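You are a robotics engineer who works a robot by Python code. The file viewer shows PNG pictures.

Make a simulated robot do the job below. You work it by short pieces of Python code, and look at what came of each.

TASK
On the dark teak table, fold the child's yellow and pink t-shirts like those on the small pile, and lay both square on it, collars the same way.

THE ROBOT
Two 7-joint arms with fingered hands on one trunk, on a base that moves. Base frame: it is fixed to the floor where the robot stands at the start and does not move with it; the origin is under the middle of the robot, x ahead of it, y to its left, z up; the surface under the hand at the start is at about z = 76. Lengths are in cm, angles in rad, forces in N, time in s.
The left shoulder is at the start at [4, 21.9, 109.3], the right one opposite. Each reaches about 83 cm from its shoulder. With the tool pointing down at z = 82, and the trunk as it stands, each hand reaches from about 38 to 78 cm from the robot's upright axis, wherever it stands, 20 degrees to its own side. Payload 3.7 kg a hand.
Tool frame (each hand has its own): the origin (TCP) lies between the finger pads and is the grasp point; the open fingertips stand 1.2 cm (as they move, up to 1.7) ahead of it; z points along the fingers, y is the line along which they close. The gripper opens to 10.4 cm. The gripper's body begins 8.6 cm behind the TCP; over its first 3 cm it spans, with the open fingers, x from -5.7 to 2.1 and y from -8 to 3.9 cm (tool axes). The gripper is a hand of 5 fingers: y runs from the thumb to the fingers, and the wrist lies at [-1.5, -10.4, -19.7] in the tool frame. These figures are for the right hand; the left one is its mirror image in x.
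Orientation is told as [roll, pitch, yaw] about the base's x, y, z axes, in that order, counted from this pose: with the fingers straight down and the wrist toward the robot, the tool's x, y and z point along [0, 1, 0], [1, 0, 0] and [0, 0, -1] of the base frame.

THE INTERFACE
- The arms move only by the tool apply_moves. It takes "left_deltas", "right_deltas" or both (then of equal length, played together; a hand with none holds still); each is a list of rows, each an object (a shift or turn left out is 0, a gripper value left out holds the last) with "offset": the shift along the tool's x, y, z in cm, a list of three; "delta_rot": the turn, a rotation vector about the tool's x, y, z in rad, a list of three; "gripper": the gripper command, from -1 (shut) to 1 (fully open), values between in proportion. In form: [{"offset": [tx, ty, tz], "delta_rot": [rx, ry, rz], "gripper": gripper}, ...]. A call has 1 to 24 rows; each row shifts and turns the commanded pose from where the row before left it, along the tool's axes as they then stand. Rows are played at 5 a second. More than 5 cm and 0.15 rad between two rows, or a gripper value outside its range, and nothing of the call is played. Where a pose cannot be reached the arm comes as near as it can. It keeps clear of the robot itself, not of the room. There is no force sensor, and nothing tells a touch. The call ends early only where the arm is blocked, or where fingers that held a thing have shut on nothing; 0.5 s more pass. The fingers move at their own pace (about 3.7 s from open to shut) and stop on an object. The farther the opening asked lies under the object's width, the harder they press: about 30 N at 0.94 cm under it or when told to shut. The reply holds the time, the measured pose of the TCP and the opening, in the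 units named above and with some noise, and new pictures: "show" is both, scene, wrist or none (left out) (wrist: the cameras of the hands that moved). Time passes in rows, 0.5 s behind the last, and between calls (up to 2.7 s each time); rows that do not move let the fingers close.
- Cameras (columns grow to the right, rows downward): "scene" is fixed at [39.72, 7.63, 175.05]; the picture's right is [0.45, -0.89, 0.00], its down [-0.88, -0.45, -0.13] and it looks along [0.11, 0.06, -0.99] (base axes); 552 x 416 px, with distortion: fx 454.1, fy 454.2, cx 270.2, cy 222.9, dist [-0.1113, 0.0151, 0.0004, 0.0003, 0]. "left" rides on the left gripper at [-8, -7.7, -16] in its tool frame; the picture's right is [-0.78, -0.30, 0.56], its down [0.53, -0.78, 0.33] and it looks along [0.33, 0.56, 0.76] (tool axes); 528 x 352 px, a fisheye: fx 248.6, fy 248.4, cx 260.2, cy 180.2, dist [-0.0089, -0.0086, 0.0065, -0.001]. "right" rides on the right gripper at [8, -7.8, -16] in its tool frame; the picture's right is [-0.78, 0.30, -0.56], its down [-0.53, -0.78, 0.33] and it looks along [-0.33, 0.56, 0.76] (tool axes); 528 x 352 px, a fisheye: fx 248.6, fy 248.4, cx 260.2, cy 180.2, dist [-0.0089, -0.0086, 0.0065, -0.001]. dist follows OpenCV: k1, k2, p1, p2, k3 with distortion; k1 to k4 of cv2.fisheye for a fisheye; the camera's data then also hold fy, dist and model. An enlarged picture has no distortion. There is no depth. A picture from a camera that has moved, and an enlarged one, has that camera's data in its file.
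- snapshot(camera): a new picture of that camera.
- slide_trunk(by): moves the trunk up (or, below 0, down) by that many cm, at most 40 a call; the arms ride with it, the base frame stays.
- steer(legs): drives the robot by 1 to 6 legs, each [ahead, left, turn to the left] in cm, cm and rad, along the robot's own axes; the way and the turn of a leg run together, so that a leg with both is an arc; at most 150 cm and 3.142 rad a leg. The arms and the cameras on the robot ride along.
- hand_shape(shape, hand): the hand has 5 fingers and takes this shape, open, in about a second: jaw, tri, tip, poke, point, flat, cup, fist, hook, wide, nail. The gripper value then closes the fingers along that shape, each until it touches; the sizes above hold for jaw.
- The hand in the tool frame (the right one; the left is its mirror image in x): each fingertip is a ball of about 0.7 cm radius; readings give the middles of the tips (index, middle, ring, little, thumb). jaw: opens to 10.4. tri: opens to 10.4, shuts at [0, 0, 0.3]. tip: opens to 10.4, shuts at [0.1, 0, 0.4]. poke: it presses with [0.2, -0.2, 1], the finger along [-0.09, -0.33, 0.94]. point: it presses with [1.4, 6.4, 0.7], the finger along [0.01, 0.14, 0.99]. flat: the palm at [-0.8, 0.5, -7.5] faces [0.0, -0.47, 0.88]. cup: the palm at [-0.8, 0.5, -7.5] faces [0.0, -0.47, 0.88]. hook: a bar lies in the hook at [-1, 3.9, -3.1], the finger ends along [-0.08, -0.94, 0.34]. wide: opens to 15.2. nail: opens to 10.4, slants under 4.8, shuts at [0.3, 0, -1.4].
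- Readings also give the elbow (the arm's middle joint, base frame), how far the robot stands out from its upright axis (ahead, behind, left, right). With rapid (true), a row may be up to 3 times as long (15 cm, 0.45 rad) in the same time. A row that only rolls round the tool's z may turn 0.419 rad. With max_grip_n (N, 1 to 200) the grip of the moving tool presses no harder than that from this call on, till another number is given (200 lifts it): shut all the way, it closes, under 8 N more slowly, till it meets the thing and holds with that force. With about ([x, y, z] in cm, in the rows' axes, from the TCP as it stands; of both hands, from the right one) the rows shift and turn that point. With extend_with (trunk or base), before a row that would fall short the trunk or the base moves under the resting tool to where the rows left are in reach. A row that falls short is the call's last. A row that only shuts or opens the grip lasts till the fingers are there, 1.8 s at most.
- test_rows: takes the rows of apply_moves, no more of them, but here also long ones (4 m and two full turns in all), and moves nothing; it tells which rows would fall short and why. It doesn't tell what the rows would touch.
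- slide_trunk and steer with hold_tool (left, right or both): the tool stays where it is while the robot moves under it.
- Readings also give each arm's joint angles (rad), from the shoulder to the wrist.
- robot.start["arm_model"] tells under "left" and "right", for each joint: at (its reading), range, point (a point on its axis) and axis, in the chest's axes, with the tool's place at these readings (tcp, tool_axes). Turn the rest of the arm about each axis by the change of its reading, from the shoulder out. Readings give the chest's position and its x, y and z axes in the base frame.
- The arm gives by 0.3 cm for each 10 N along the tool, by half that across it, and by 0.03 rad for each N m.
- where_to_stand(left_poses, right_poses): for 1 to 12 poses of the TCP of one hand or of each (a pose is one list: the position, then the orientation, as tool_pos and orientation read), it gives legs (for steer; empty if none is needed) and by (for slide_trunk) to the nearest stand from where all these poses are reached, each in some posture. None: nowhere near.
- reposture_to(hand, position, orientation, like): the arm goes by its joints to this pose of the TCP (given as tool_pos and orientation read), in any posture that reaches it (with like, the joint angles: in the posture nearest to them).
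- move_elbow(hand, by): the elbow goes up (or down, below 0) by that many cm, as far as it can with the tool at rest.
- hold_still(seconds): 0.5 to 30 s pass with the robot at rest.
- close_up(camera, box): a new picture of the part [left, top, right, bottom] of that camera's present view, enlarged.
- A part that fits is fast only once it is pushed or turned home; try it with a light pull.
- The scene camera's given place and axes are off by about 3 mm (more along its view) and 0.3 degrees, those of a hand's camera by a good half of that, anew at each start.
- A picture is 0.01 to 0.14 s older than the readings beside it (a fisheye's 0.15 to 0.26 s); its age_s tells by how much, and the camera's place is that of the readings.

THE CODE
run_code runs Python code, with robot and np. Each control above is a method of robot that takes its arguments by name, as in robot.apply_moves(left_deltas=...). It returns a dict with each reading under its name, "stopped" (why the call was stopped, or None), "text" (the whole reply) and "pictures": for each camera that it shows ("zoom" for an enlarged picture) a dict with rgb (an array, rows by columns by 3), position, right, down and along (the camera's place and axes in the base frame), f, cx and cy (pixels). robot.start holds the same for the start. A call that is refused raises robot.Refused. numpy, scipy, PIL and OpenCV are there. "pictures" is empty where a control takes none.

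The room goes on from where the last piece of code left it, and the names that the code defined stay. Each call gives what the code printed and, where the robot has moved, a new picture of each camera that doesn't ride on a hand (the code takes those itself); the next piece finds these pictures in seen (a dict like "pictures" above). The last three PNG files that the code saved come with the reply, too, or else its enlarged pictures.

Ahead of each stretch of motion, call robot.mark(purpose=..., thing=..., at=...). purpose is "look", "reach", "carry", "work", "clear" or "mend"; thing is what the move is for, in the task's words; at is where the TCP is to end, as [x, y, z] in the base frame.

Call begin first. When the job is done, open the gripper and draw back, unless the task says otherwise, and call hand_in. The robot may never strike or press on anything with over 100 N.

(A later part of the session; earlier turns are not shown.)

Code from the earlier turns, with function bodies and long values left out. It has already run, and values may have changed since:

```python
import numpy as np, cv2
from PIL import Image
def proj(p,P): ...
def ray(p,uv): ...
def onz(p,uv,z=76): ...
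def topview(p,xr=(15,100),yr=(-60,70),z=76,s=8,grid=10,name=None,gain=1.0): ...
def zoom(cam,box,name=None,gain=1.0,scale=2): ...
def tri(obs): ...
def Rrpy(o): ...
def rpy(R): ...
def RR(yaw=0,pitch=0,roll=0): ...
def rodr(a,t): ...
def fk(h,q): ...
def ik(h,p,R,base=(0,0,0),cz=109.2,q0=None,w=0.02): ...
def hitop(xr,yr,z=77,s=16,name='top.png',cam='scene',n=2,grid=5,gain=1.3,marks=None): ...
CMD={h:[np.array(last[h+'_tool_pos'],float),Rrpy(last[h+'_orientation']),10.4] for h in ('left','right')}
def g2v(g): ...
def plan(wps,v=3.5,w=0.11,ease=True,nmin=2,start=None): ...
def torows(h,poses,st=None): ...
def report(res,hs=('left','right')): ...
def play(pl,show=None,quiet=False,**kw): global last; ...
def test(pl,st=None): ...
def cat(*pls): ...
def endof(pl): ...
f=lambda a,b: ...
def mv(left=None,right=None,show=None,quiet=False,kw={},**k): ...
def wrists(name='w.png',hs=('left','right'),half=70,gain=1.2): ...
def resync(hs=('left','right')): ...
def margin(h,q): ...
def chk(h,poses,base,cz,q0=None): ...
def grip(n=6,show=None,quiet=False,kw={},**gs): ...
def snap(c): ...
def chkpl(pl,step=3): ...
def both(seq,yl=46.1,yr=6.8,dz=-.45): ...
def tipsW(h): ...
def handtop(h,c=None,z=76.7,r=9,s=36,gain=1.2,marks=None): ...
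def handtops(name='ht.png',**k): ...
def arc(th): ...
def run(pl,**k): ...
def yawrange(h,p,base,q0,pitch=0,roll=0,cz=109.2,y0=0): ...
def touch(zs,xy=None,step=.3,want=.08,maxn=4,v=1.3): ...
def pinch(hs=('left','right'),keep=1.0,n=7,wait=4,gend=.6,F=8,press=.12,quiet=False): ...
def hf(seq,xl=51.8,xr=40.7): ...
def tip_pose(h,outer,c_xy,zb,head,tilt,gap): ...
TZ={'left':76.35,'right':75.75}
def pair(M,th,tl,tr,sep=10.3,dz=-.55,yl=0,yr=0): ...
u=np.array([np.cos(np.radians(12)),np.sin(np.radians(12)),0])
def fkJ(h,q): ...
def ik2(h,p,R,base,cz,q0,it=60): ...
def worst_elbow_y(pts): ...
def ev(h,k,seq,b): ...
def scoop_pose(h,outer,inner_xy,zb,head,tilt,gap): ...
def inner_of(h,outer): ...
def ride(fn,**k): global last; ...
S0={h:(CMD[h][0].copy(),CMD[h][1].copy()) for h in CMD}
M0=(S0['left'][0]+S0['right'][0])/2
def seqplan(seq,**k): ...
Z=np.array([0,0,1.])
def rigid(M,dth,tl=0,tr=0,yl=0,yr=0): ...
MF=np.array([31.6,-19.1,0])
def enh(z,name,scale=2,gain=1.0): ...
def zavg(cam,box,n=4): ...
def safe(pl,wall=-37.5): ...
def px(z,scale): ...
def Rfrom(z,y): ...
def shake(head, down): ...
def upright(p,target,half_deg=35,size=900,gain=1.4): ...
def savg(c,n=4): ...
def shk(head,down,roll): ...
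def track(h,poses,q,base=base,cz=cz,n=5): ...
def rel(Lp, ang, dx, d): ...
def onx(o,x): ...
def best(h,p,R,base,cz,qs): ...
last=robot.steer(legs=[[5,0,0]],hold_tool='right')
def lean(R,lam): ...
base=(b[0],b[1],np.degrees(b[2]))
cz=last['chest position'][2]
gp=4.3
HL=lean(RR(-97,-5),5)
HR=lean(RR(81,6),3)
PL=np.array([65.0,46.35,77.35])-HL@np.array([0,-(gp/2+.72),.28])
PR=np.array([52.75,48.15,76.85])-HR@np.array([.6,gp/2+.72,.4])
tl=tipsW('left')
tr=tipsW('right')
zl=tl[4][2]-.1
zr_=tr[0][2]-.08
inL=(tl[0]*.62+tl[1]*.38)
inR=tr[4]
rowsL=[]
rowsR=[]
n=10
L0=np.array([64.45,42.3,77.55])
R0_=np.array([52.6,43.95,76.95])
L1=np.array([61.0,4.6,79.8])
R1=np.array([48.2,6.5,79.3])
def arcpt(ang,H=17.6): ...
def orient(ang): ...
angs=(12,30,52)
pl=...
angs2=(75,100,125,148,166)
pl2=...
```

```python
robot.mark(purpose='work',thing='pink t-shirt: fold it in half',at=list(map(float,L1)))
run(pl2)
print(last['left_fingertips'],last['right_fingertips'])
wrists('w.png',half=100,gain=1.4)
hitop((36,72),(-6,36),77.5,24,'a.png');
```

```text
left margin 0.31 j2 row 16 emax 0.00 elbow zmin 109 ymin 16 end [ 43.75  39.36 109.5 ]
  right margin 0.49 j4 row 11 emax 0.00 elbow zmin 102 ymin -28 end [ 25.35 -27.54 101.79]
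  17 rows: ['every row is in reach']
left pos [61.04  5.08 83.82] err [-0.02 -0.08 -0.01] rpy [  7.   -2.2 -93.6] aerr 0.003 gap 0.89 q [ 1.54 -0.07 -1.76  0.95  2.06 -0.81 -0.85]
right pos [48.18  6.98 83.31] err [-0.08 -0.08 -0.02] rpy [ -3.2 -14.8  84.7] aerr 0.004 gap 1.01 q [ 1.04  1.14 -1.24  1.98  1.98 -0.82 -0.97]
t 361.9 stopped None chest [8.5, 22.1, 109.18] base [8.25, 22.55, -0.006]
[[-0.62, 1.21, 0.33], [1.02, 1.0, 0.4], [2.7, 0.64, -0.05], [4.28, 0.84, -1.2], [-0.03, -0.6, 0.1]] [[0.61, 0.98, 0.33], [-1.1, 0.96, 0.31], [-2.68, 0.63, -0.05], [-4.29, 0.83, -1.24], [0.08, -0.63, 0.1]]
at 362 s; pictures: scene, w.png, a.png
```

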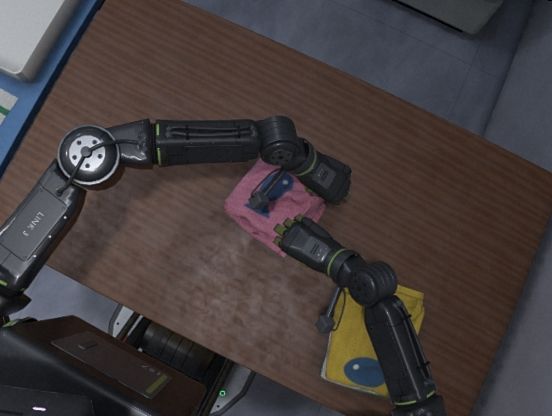

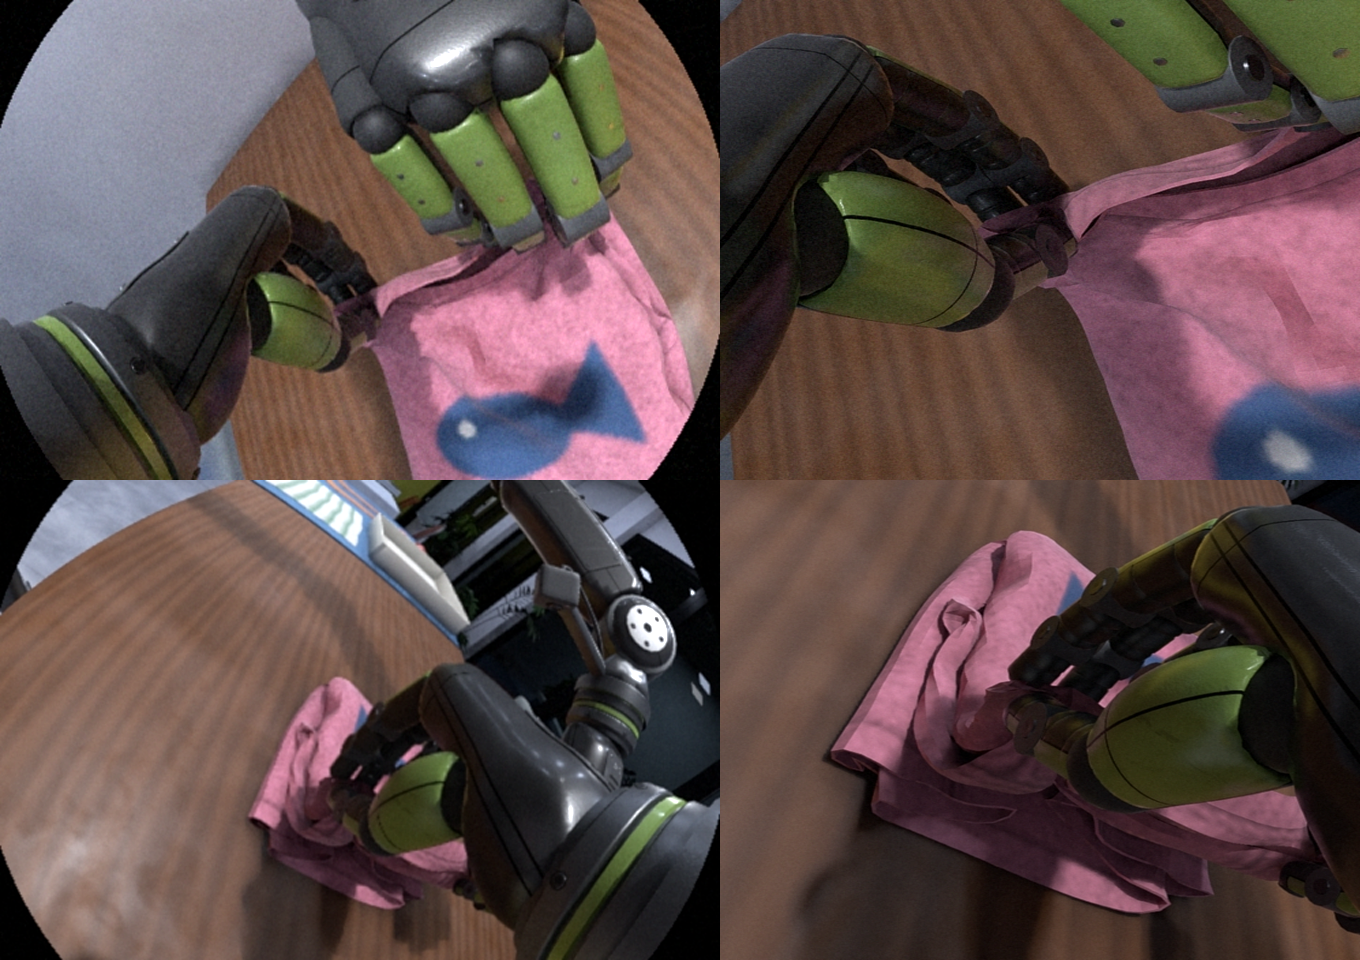

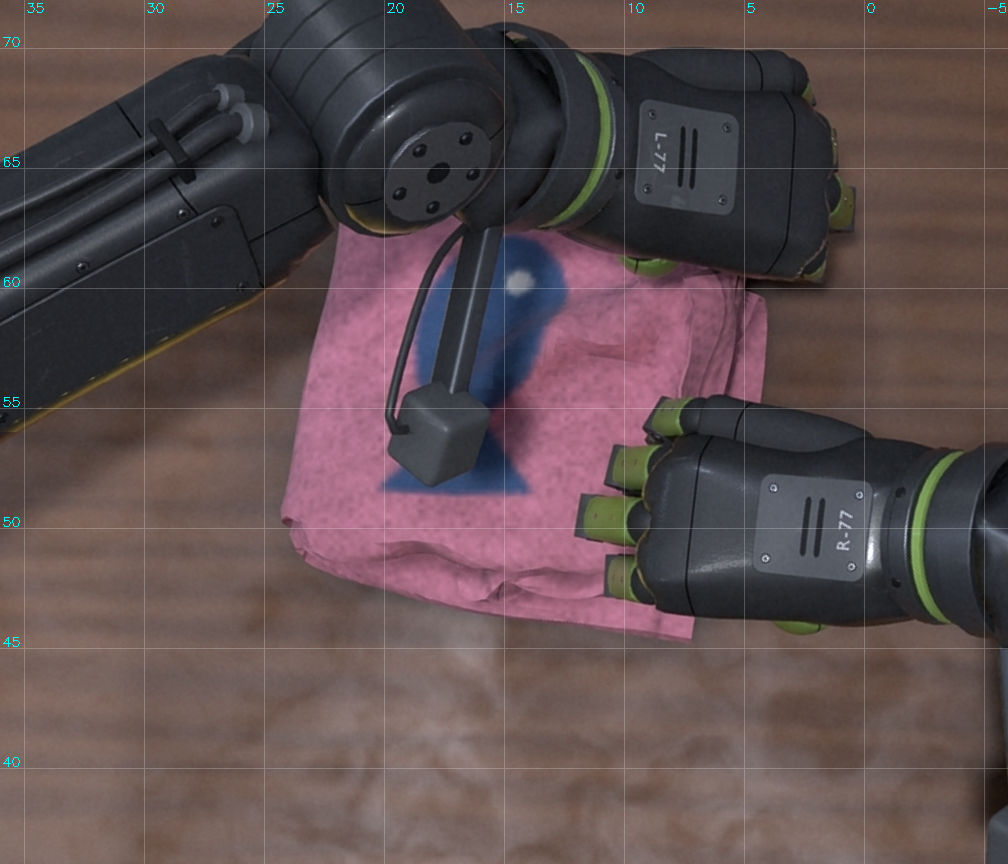

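```python
RLe=lean(RR(-94,2),6); RRe=lean(RR(84,-16),3)
L1=np.array([60.9,4.7,79.7]); R1=np.array([48.0,6.6,79.3])
robot.mark(purpose='work',thing='pink t-shirt: fold it in half',at=list(map(float,L1)))
pl=plan({'left':[(L1,RLe,0)],'right':[(R1,RRe,0)]},v=1.4)
rowsL=[];rowsR=[]
for gg in (.9,1.7,2.5,3.2,3.7):
    RLg=lean(RR(-94,2-gg*2.5),6)
    rowsL.append((L1+RLg[:,1]*max(gg-.9,0)/2,RLg,gg))
    RRg=lean(RR(84,-16+gg*7),3)
    rowsR.append((R1-RRg[:,1]*max(gg-.9,0)/2*np.array([1,1,.6]),RRg,gg))
pl=cat(pl,{'left':rowsL,'right':rowsR})
run(pl)
print(tipsW('left')[[0,4]],tipsW('right')[[0,4]])
wrists('w.png',half=80,gain=1.5)
```

```text
left margin 0.23 j2 row 3 emax 0.00 elbow zmin 104 ymin 14 end [ 43.13  38.4  103.97]
  right margin 0.52 j4 row 8 emax 0.00 elbow zmin 100 ymin -28 end [ 29.77 -25.1  102.43]
  9 rows: ['every row is in reach']
left pos [60.76  3.23 79.83] err [-0.03 -0.08 -0.04] rpy [  6.2  -6.8 -94.6] aerr 0.004 gap 3.65 q [ 1.34 -0.1  -1.55  0.85  1.89 -0.83 -0.95]
right pos [47.87  5.2  79.47] err [ 0.03 -0.03  0.03] rpy [-3.   9.4 83.6] aerr 0.004 gap 3.51 q [ 1.19  1.   -1.39  2.01  1.51 -1.08 -0.53]
t 364.4 stopped None chest [8.54, 22.11, 109.21] base [8.26, 22.55, -0.006]
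[[60.03  0.68 79.65]
 [61.02  5.7  79.22]] [[47.55  7.65 78.66]
 [47.6   2.62 79.59]]
at 364 s; pictures: scene, w.png
```

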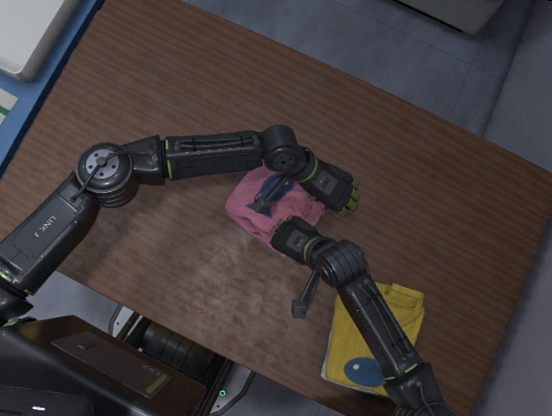

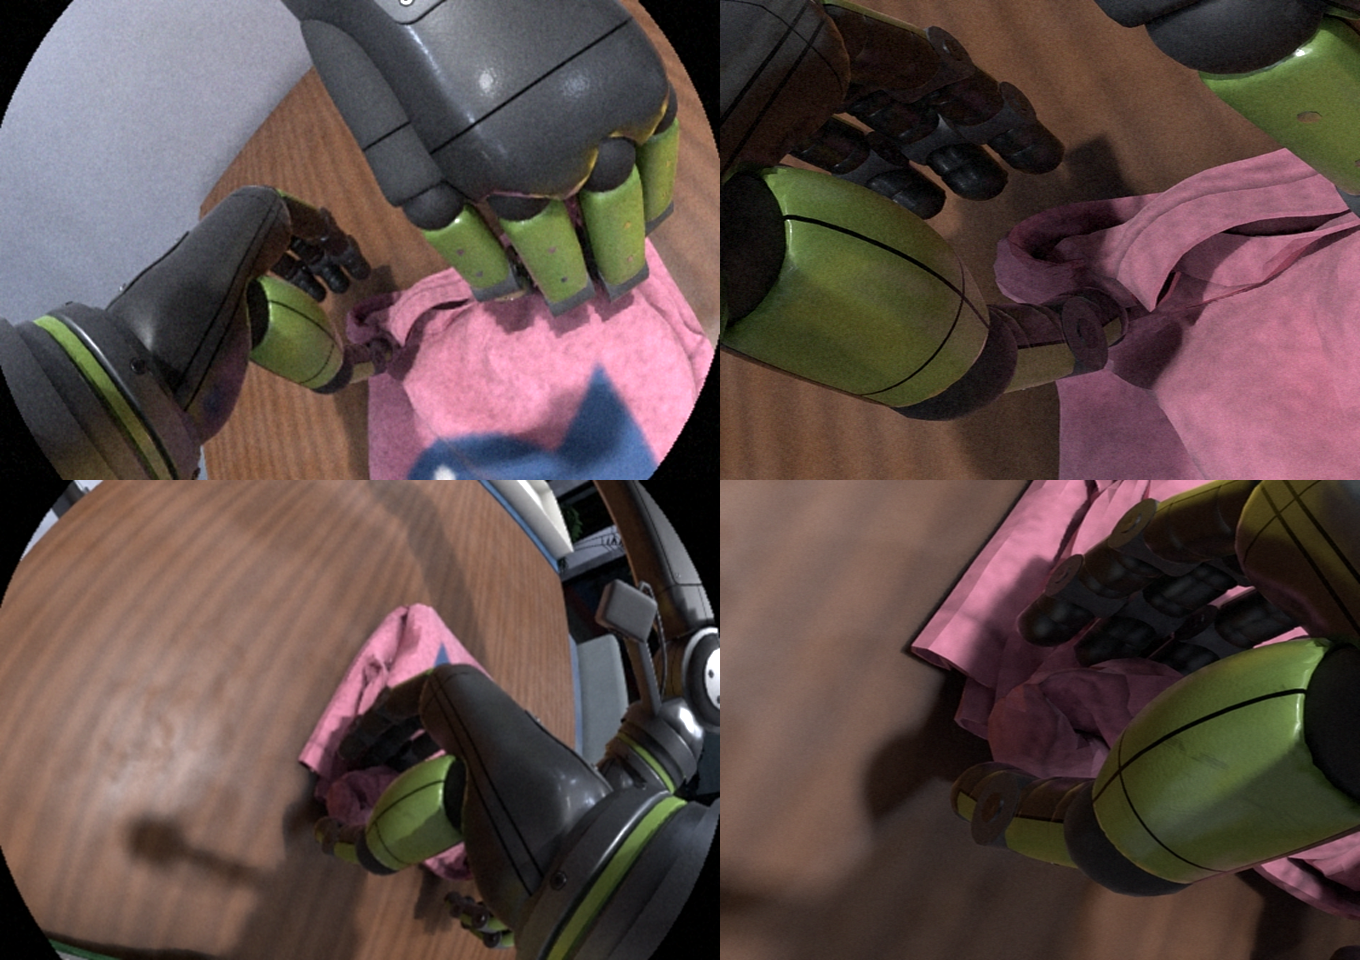

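```python
pL,RL,_=CMD['left']; pR,RRt,_=CMD['right']
robot.mark(purpose='clear',thing='pink t-shirt collar',at=[60,0,85])
pl=plan({'left':[(pL+[-.6,-2.2,-.1],RL,3.7),(pL+[-1.0,-4.3,.1],RL,3.9),(pL+[-1.2,-3.8,3],RL,4.2),(pL+[-1.2,1,7],RL,4.6)],
         'right':[(pR+[-.2,-2.4,0],RRt,3.7),(pR+[-.4,-4.8,.1],RRt,3.9),(pR+[-.5,-4.5,3],RRt,4.2),(pR+[-.5,-1,7],RRt,4.6)]},v=1.6)
run(pl)
wrists('w.png',half=110,gain=1.4)
hitop((38,70),(-4,28),78.5,30,'a.png',cam='left',n=2,grid=2);
hitop((38,70),(-4,28),78.0,30,'b.png',cam='right',n=2,grid=2);
```

```text
left margin 0.14 j2 row 3 emax 0.00 elbow zmin 102 ymin 12 end [ 43.86  41.49 106.2 ]
  right margin 0.46 j4 row 10 emax 0.00 elbow zmin 103 ymin -27 end [ 29.26 -26.02 105.18]
  11 rows: ['every row is in reach']
left pos [59.52  4.25 86.84] err [-0.07 -0.06 -0.03] rpy [  6.2  -6.8 -94.6] aerr 0.004 gap 4.52 q [ 1.47 -0.01 -1.54  1.06  1.88 -0.87 -0.77]
right pos [47.27  4.17 86.49] err [-0.07 -0.06  0.05] rpy [-3.2  9.5 83.5] aerr 0.003 gap 4.41 q [ 1.32  1.05 -1.32  2.08  1.66 -1.21 -0.5 ]
t 367.0 stopped None chest [8.51, 22.1, 109.15] base [8.25, 22.55, -0.006]
at 367 s; pictures: scene, w.png, a.png, b.png
```

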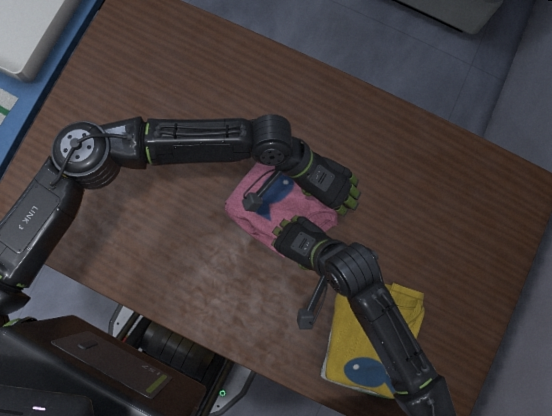

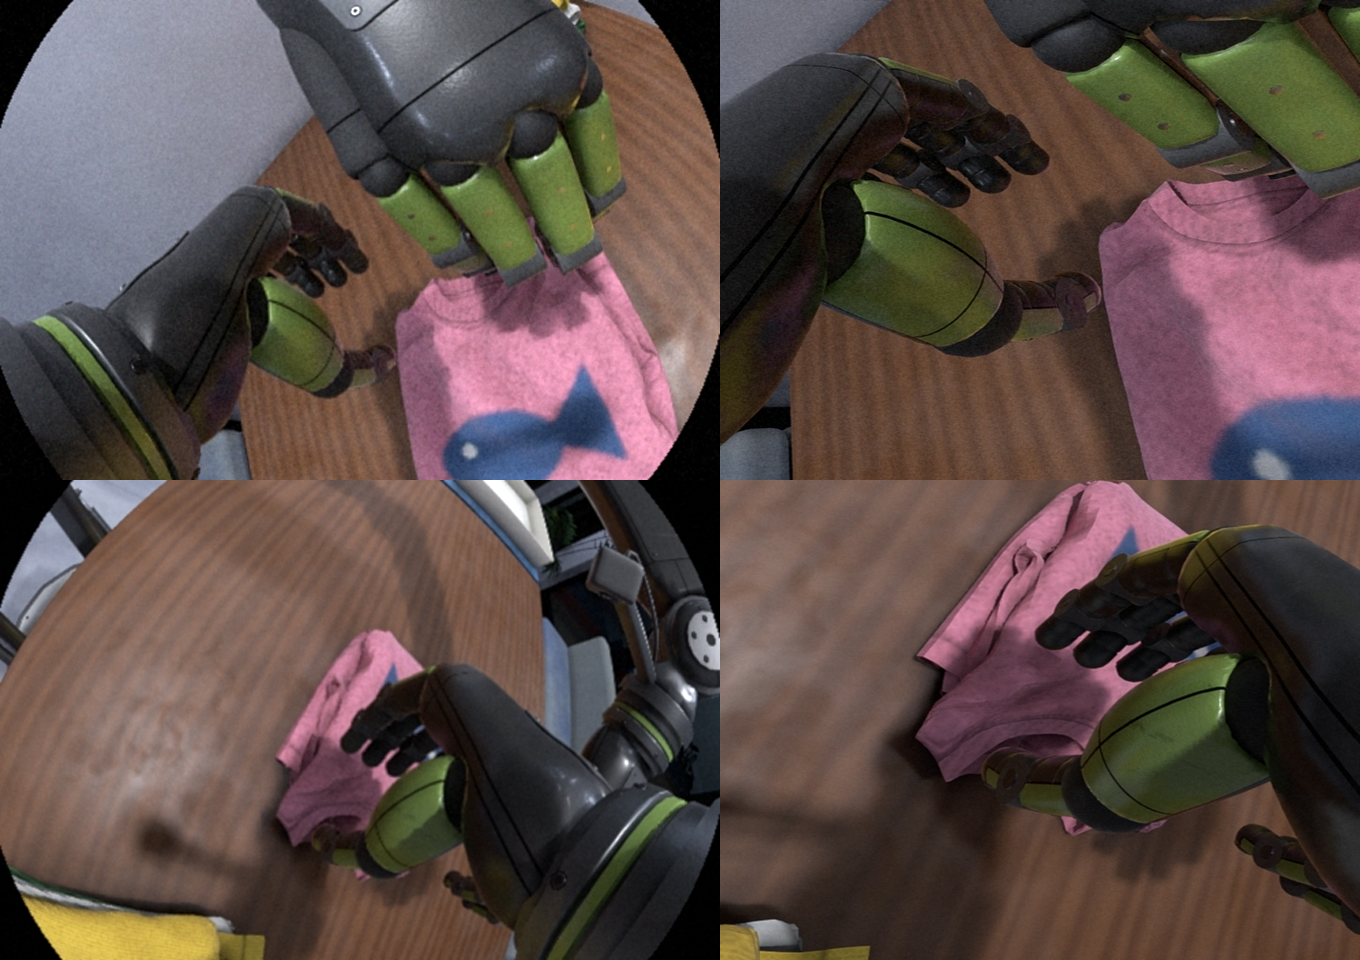

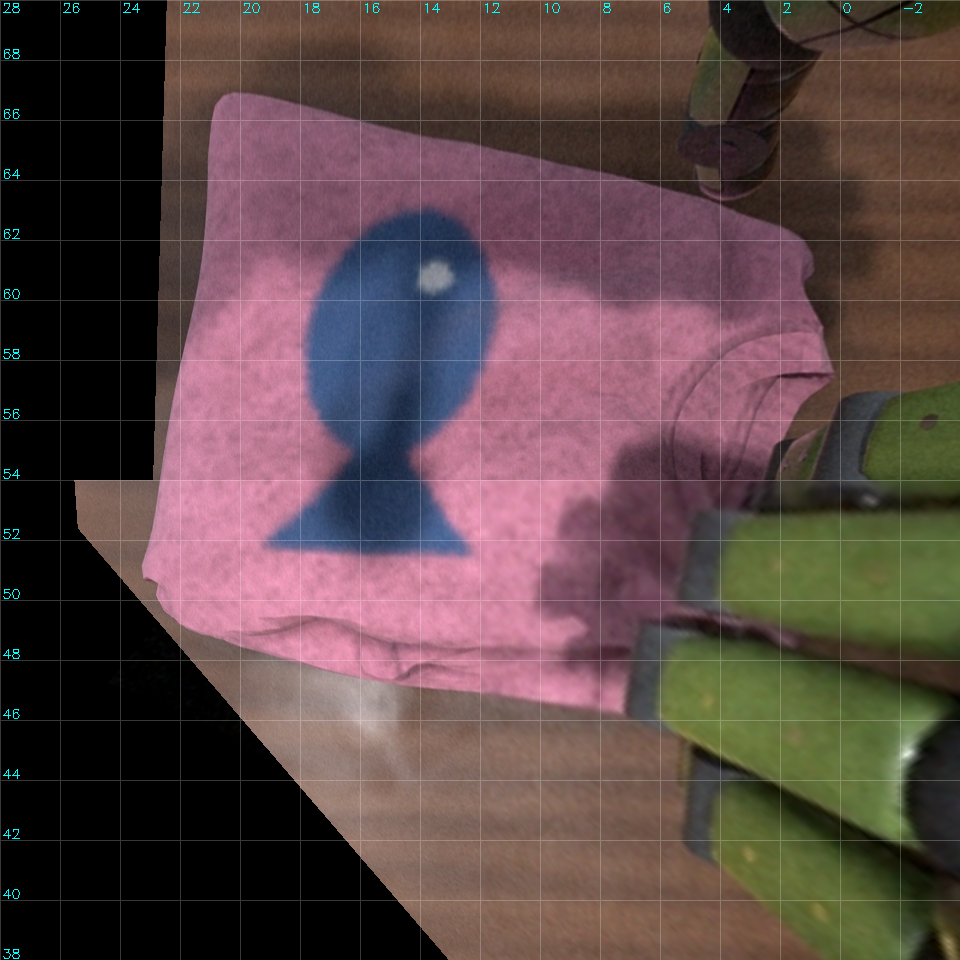

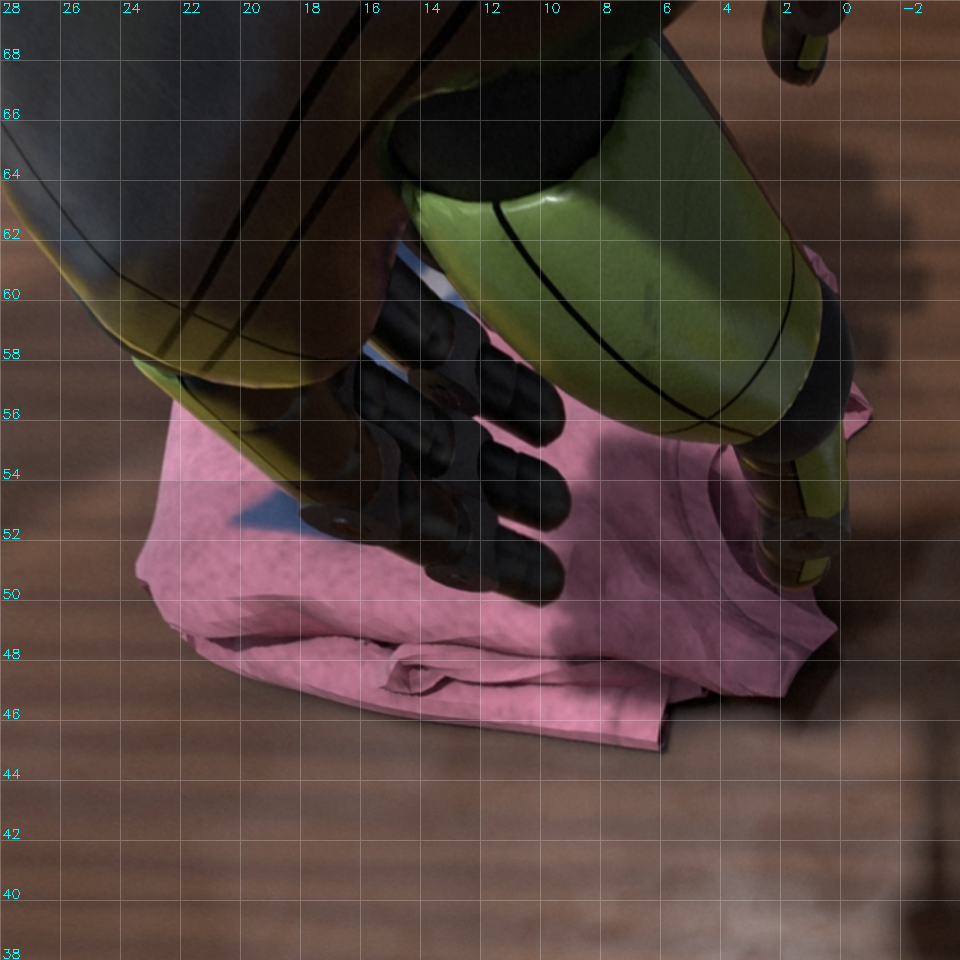

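```python
print('S0',S0); print('M0',M0); print(MF,u,Z)
hitop((22,56),(-33,1),82,28,'a.png',grid=2);
pr=savg('right',3); Image.fromarray(cv2.resize(np.clip(pr['rgb']*1.4,0,255).astype(np.uint8),(1056,704),interpolation=cv2.INTER_CUBIC)).save('b.png')
```

```text
S0 {'left': (array([ 40.21,  -7.19, 102.43]), array([[ 0.82, -0.51, -0.27],
       [-0.57, -0.72, -0.38],
       [-0.  ,  0.47, -0.88]])), 'right': (array([ 30.3 ,  -3.97, 101.99]), array([[-0.82,  0.51, -0.27],
       [ 0.57,  0.73, -0.38],
       [ 0.  , -0.47, -0.88]]))}
M0 [ 35.26  -5.58 102.21]
[ 31.6 -19.1   0. ] [0.98 0.21 0.  ] [0. 0. 1.]
at 367 s; pictures: a.png, b.png
```

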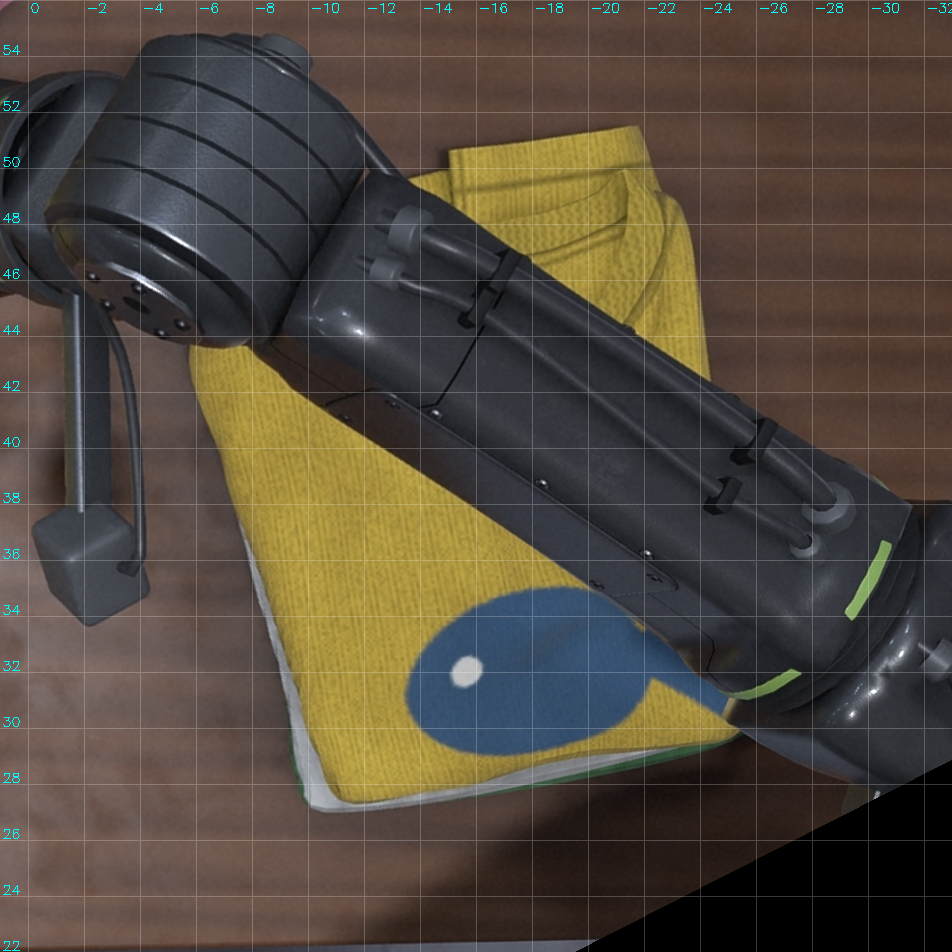

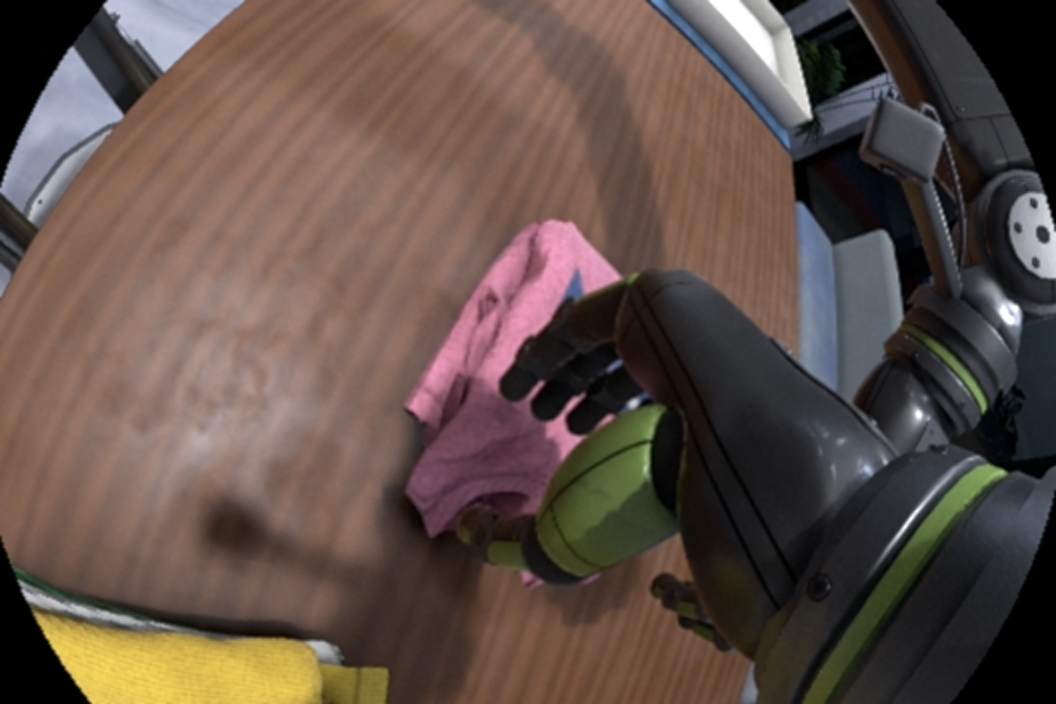

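```python
print(TZ)
hl,hr=-113,67
GL=tip_pose('left','thumb',(64.9,22.6),76.5,hl,20,5); GR=tip_pose('right','fingers',(54.1,24.3),75.8,hr,18,5)
def inner_p(pose,outer):
    p,R,gap=pose; return p+R@(np.array([0,gap/2+.72,.43]) if outer=='thumb' else np.array([0,-(gap/2+.72),.25]))
iL=inner_p(GL,'thumb'); iR=inner_p(GR,'fingers'); print(GL[0],GR[0],iL,iR,np.linalg.norm((iL-iR)[:2]),np.degrees(np.arctan2(*(iL-iR)[[1,0]])))
CL=scoop_pose('left','thumb',iL[:2],76.5,hl,30,1.2); CR=scoop_pose('right','fingers',iR[:2],75.8,hr,28,1.2); print(CL[0],CR[0])
ql=np.array(last['left_joint angles']); qr=np.array(last['right_joint angles'])
ql=track('left',[(CMD['left'][0],CMD['left'][1]),(GL[0]+[0,0,6],GL[1]),GL[:2],CL[:2],(CL[0]+[-1,-5,14.5],CL[1])],ql,base,cz)
qr=track('right',[(CMD['right'][0],CMD['right'][1]),(GR[0]+[0,0,6],GR[1]),GR[:2],CR[:2],(CR[0]+[-1,-5,14.5],CR[1])],qr,base,cz)
# after trunk +14 and the drive
B1=(-8.6,9.5,-15.); cz1=123.1
def moved(p,R):
    Rz=rodr([0,0,1],np.radians(B1[2]-base[2])); return Rz@(p-np.array([base[0],base[1],0]))+np.array([B1[0],B1[1],cz1-cz]),Rz@R
S0={'left':moved(CL[0]+[-1,-5,14.5],CL[1]),'right':moved(CR[0]+[-1,-5,14.5],CR[1])}; M0=(S0['left'][0]+S0['right'][0])/2; print('M0',M0)
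zt=83.0; th=128
seq=[rigid(M0*.6+.4*(MF+23*u+Z*107),45,0,-6,-2,-3),rigid(M0*.25+.75*(MF+23*u+Z*107),90,0,-12,-5,-7),rigid(MF+23*u+Z*107,th,0,-21,-9,-12),
     rigid(MF+22.6*u+Z*(zt+20),th,0,-21,-9,-12),rigid(MF+15.3*u+Z*(zt+16.7),th,0,-17,-7,-9),rigid(MF+8.2*u+Z*(zt+10.2),th,0,-12,-5,-6),rigid(MF-.7*u+Z*(zt+2.5),th,0,-8,-4,-5)]
for h,q in (('left',ql),('right',qr)):
    track(h,[S0[h]]+[s_[h][:2] for s_ in seq],q,B1,cz1)
```

```text
{'left': 76.35, 'right': 75.75}
[63.75 19.89 78.54] [52.96 21.6  77.9 ] [62.51 16.97 79.23] [51.73 18.71 78.66] 10.922375014753166 -9.169301160141485
[63.04 18.22 78.08] [52.23 19.89 77.5 ]
   left [64. 20. 85.] e0.0 m0.31/j4 elbow [ 43.  42. 103.] q [ 1.36  0.   -1.29  0.34  2.23 -1.57 -1.7 ]
   left [64. 20. 79.] e1.0 m0.14/j4 elbow [ 43.  43. 100.] q [ 1.27  0.01 -1.33  0.35  2.25 -1.5  -1.77]
   left [63. 18. 78.] e1.9 m0.32/j4 elbow [42. 43. 99.] q [ 1.22  0.02 -1.32  0.35  2.4  -1.51 -1.83]
   left [62. 13. 93.] e1.2 m0.07/j4 elbow [ 44.  41. 105.] q [ 1.44 -0.02 -1.33  0.45  2.47 -1.5  -1.56]
   right [53. 22. 84.] e0.0 m0.50/j4 elbow [ 42. -10. 104.] q [ 1.4   0.38 -1.46  1.65  1.39 -1.3   0.09]
   right [53. 22. 78.] e0.0 m0.72/j6 elbow [ 41.  -9. 101.] q [ 1.31  0.37 -1.52  1.61  1.3  -1.21  0.07]
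   right [52. 20. 77.] e0.0 m0.66/j6 elbow [ 42.  -8. 102.] q [ 1.34  0.31 -1.56  1.54  1.35 -1.35  0.06]
   right [51. 15. 92.] e0.0 m0.43/j6 elbow [ 41. -12. 109.] q [ 1.57  0.47 -1.41  1.71  1.58 -1.58  0.06]
M0 [ 36.05 -10.96 106.26]
   left [ 48. -10. 107.] e0.0 m0.41/j5 elbow [ 32.  33. 120.] q [ 1.45  0.45 -1.52  1.25  2.26 -0.54 -0.88]
   left [ 52.  -8. 107.] e10.7 m0.02/j3 elbow [ 26.  22. 141.] q [ 2.2   0.02 -2.55  1.65  2.84  0.53 -0.34]
   left [ 53.  -9. 107.] e18.6 m0.02/j3 elbow [ 21.  16. 103.] q [ 0.79 -0.22 -0.57  1.47  2.66  1.34 -2.47]
   left [ 52.  -9. 103.] e0.0 m0.19/j2 elbow [ 20.  17. 101.] q [ 0.73 -0.19 -0.62  1.46  2.63  1.28 -2.39]
   left [ 45. -11. 100.] e0.0 m0.22/j2 elbow [19. 18. 99.] q [ 0.65 -0.15 -0.86  1.57  2.57  1.45 -2.19]
   left [ 38. -12.  93.] e0.0 m0.26/j2 elbow [17. 19. 98.] q [ 0.61 -0.12 -1.15  1.55  2.53  1.59 -1.9 ]
   left [ 30. -14.  86.] e0.0 m0.22/j2 elbow [14. 18. 97.] q [ 0.53 -0.18 -1.42  1.41  2.46  1.68 -1.62]
   right [ 38. -14. 106.] e0.0 m0.34/j6 elbow [ 16. -30. 125.] q [ 1.61  0.36 -1.46  1.34  1.62 -1.67 -0.92]
   right [ 47. -18. 107.] e0.0 m0.34/j6 elbow [ 18. -26. 126.] q [ 1.65  0.22 -1.53  0.97  1.55 -1.65 -1.88]
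   right [ 55. -20. 107.] e0.0 m0.37/j7 elbow [ 19. -23. 125.] q [ 1.64  0.14 -1.54  0.7   1.48 -1.47 -2.63]
   right [ 55. -20. 103.] e0.0 m0.38/j7 elbow [ 19. -24. 123.] q [ 1.57  0.17 -1.56  0.76  1.45 -1.4  -2.6 ]
   right [ 48. -21.  99.] e0.0 m0.44/j7 elbow [ 15. -31. 122.] q [ 1.53  0.43 -1.58  1.2   1.45 -1.43 -2.47]
   right [ 41. -23.  93.] e0.0 m0.55/j7 elbow [ 12. -35. 119.] q [ 1.43  0.6  -1.62  1.45  1.43 -1.39 -2.44]
   right [ 32. -25.  85.] e0.0 m0.58/j7 elbow [  6. -39. 116.] q [ 1.3   0.77 -1.7   1.67  1.35 -1.29 -2.38]
at 367 s; pictures: none, as the robot has not moved
```

```python
def RH(h,head,tilt,lam=0): return lean(RR(head,-tilt if h=='left' else tilt),lam)
def tipsT(h,gap):  # outer, inner tip in the tool frame
    f=np.array([0,gap/2+.72,.43]); t=np.array([0,-(gap/2+.72),.25]); return (t,f) if h=='left' else (f,t)
def outer_at(h,xy,zb,R,gap): return (np.array([xy[0],xy[1],zb+.7])-R@tipsT(h,gap)[0],R,gap)
def inner_at(h,xy,zb,R,gap):
    o,i=tipsT(h,gap); p=np.array([xy[0],xy[1],0])-R@i; p[2]=zb+.7-(R@o)[2]; return (p,R,gap)
GL=outer_at('left',(64.7,22.7),76.5,RH('left',hl,20,8),5); GR=outer_at('right',(54.1,24.4),75.8,RH('right',hr,18),5)
robot.mark(purpose='reach',thing='folded pink t-shirt',at=list(map(float,GL[0])))
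pl=plan({'left':[(GL[0]+[0,-.5,5.5],GL[1],5)],'right':[(GR[0]+[0,-.5,5.5],GR[1],5)]},v=3,w=.11)
run(pl)
Image.fromarray(np.hstack([handtop('left',c=np.array([62,19]),z=77.9,r=9,marks=[GL[0]+GL[1]@t for t in tipsT('left',5)]),handtop('right',c=np.array([53,20]),z=77.3,r=9,marks=[GR[0]+GR[1]@t for t in tipsT('right',5)])])).save('b.png')
wrists('w.png',half=100,gain=1.4)
```

```text
left margin 0.41 j2 row 0 emax 0.00 elbow zmin 102 ymin 18 end [ 43.01  47.56 101.61]
  right margin 0.47 j4 row 0 emax 0.00 elbow zmin 104 ymin -25 end [ 41.66 -10.01 104.02]
  7 rows: ['every row is in reach']
left pos [63.37 19.45 83.82] err [-0.01 -0.04 -0.04] rpy [   7.5  -16.7 -115.4] aerr 0.003 gap 4.92 q [ 1.32  0.17 -1.31  0.75  2.18 -1.36 -1.62]
right pos [52.94 21.17 83.43] err [-0.02 -0.03  0.03] rpy [-0.1 18.1 67.1] aerr 0.003 gap 4.85 q [ 1.4   0.4  -1.46  1.68  1.38 -1.3   0.1 ]
t 369.4 stopped None chest [8.58, 22.27, 109.08] base [8.25, 22.55, -0.006]
at 369 s; pictures: scene, _t.png, b.png, w.png
```

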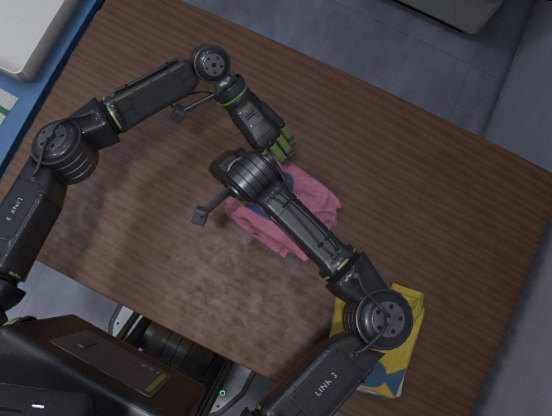

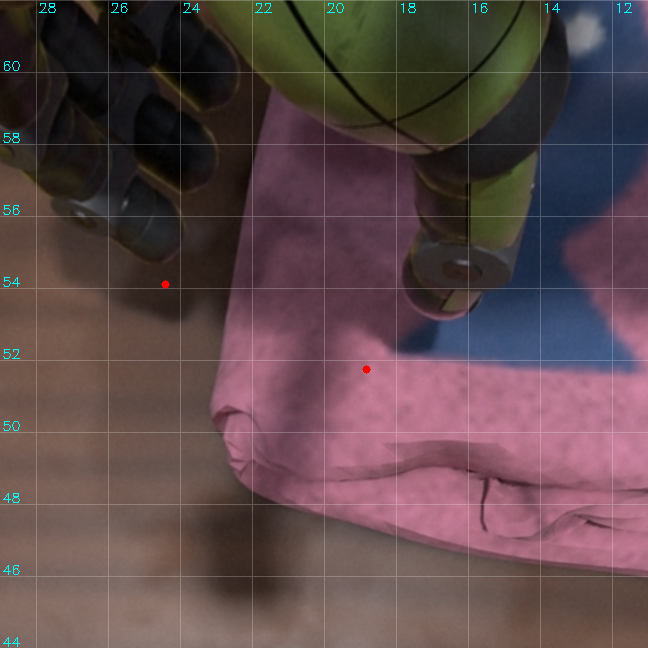

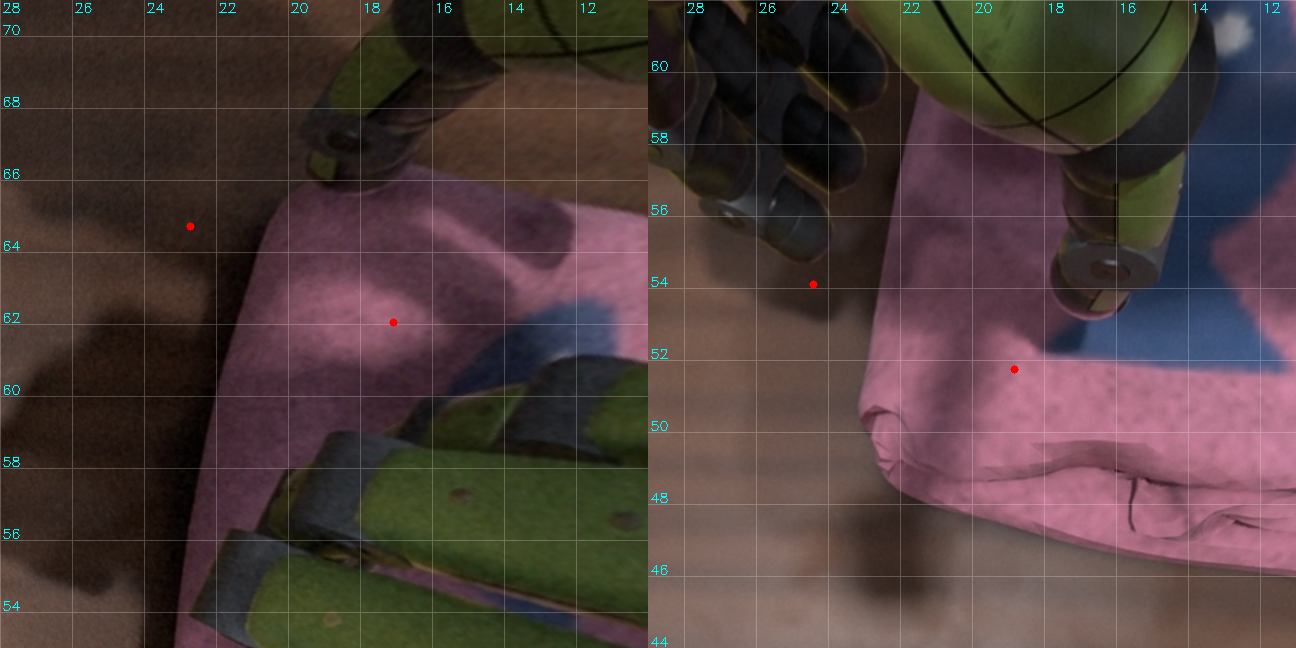

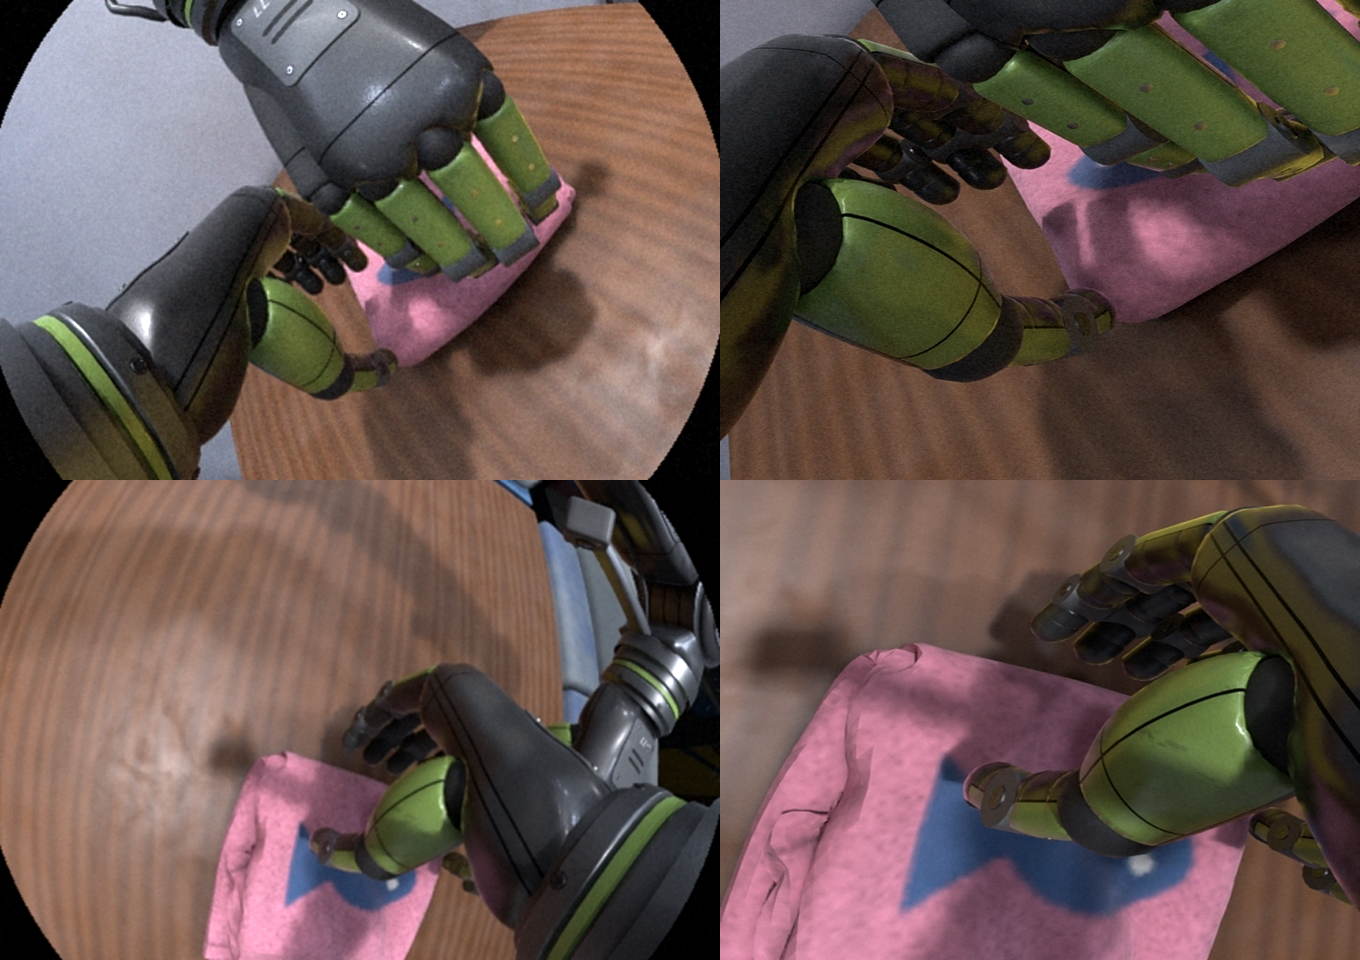

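```python
GL=outer_at('left',(64.4,22.4),76.5,RH('left',hl,19,8),5); GR=outer_at('right',(54.0,24.4),75.8,RH('right',hr,17),5)
pl=plan({'left':[(GL[0]+[0,0,1],GL[1],5)],'right':[(GR[0]+[0,0,1],GR[1],5)]},v=1.8)
for dz in (.4,0): pl['left'].append((GL[0]+[0,0,dz],GL[1],5)); pl['right'].append((GR[0]+[0,0,dz],GR[1],5))
run(pl)
print(tipsW('left'),tipsW('right'))
wrists('w.png',half=65,gain=1.7)
```

```text
left margin 0.54 j2 row 4 emax 0.00 elbow zmin 99 ymin 34 end [42.47 46.52 99.32]
  right margin 0.74 j6 row 0 emax 0.00 elbow zmin 101 ymin -10 end [ 41.09  -9.76 101.04]
  5 rows: ['every row is in reach']
left pos [63.09 19.62 78.32] err [ 0.02 -0.05  0.01] rpy [   7.7  -15.6 -115.5] aerr 0.004 gap 4.92 q [ 1.23  0.14 -1.31  0.68  2.13 -1.33 -1.71]
right pos [52.83 21.58 77.84] err [-0.02 -0.1  -0.01] rpy [-0.2 17.1 67.1] aerr 0.005 gap 4.88 q [ 1.31  0.4  -1.52  1.65  1.29 -1.19  0.09]
t 370.9 stopped None chest [8.57, 22.27, 109.07] base [8.26, 22.55, -0.006]
[[61.24 17.   78.73]
 [62.76 16.22 78.94]
 [64.28 15.7  79.55]
 [65.45 15.35 80.99]
 [64.45 22.34 77.17]] [[53.43 24.52 76.52]
 [55.09 23.8  76.54]
 [56.64 23.31 76.94]
 [58.16 23.38 78.  ]
 [51.55 18.56 78.47]]
at 371 s; pictures: scene, w.png
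```

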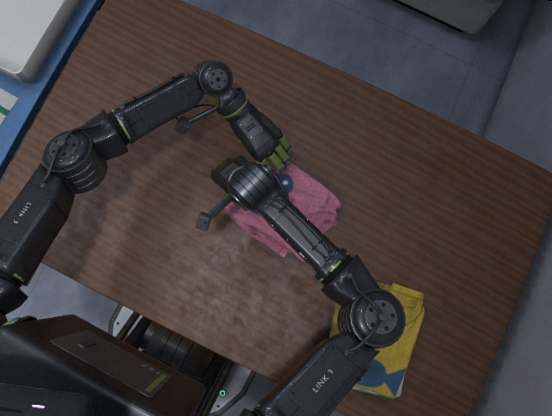

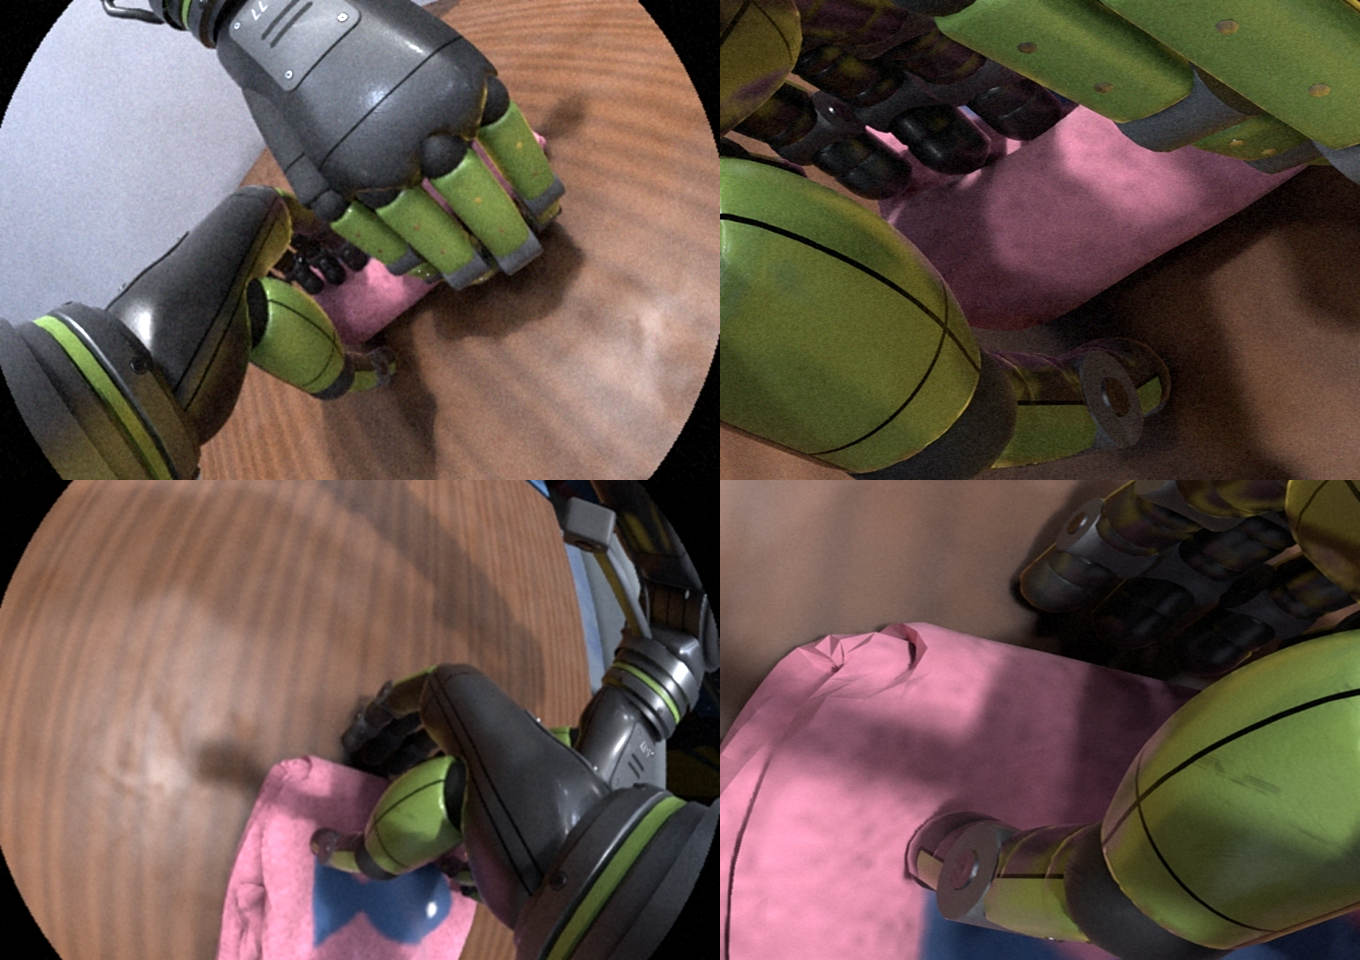

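```python
iL=inner_p(GL,'thumb')[:2]; iR=inner_p(GR,'fingers')[:2]
rowsL=[];rowsR=[]; n=11
for u_ in np.linspace(0,1,n+1)[1:]:
    g_=5*(1-u_); ge=max(g_,1.1)
    p,R,_=inner_at('left',iL,76.4,RH('left',hl,19+10*u_,8+1*u_),ge); rowsL.append((p,R,g_))
    p,R,_=inner_at('right',iR,75.7,RH('right',hr,17+11*u_),ge); rowsR.append((p,R,g_))
robot.mark(purpose='reach',thing='folded pink t-shirt',at=list(map(float,rowsL[-1][0])))
run({'left':rowsL+[rowsL[-1]]*4,'right':rowsR+[rowsR[-1]]*4},max_grip_n=9)
print(last['left_fingertips'],last['right_fingertips'])
wrists('w.png',half=65,gain=1.7)
```

```text
left margin 0.45 j4 row 11 emax 0.00 elbow zmin 98 ymin 34 end [42.04 44.26 97.83]
  right margin 0.67 j6 row 11 emax 0.00 elbow zmin 101 ymin -10 end [ 42.09  -7.55 102.27]
  15 rows: ['every row is in reach']
left pos [62.35 17.91 77.87] err [ 0.05 -0.05  0.01] rpy [   9.2  -25.1 -117.2] aerr 0.002 gap 1.48 q [ 1.18  0.07 -1.21  0.52  2.21 -1.41 -1.86]
right pos [52.09 19.88 77.41] err [-0.01 -0.04  0.03] rpy [-0.1 28.1 67.1] aerr 0.003 gap 1.65 q [ 1.35  0.32 -1.57  1.57  1.34 -1.35  0.08]
t 374.3 stopped None chest [8.55, 22.3, 109.07] base [8.25, 22.55, -0.006]
[[-0.58, 1.36, 0.21], [1.08, 1.31, 0.29], [2.82, 1.01, -0.03], [4.26, 1.23, -1.1], [-0.09, -0.77, 0.04]] [[0.61, 1.44, 0.27], [-1.09, 1.31, 0.34], [-2.85, 1.09, 0.01], [-4.23, 1.25, -1.15], [0.05, -0.87, 0.08]]
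at 376 s; pictures: scene, w.png
```

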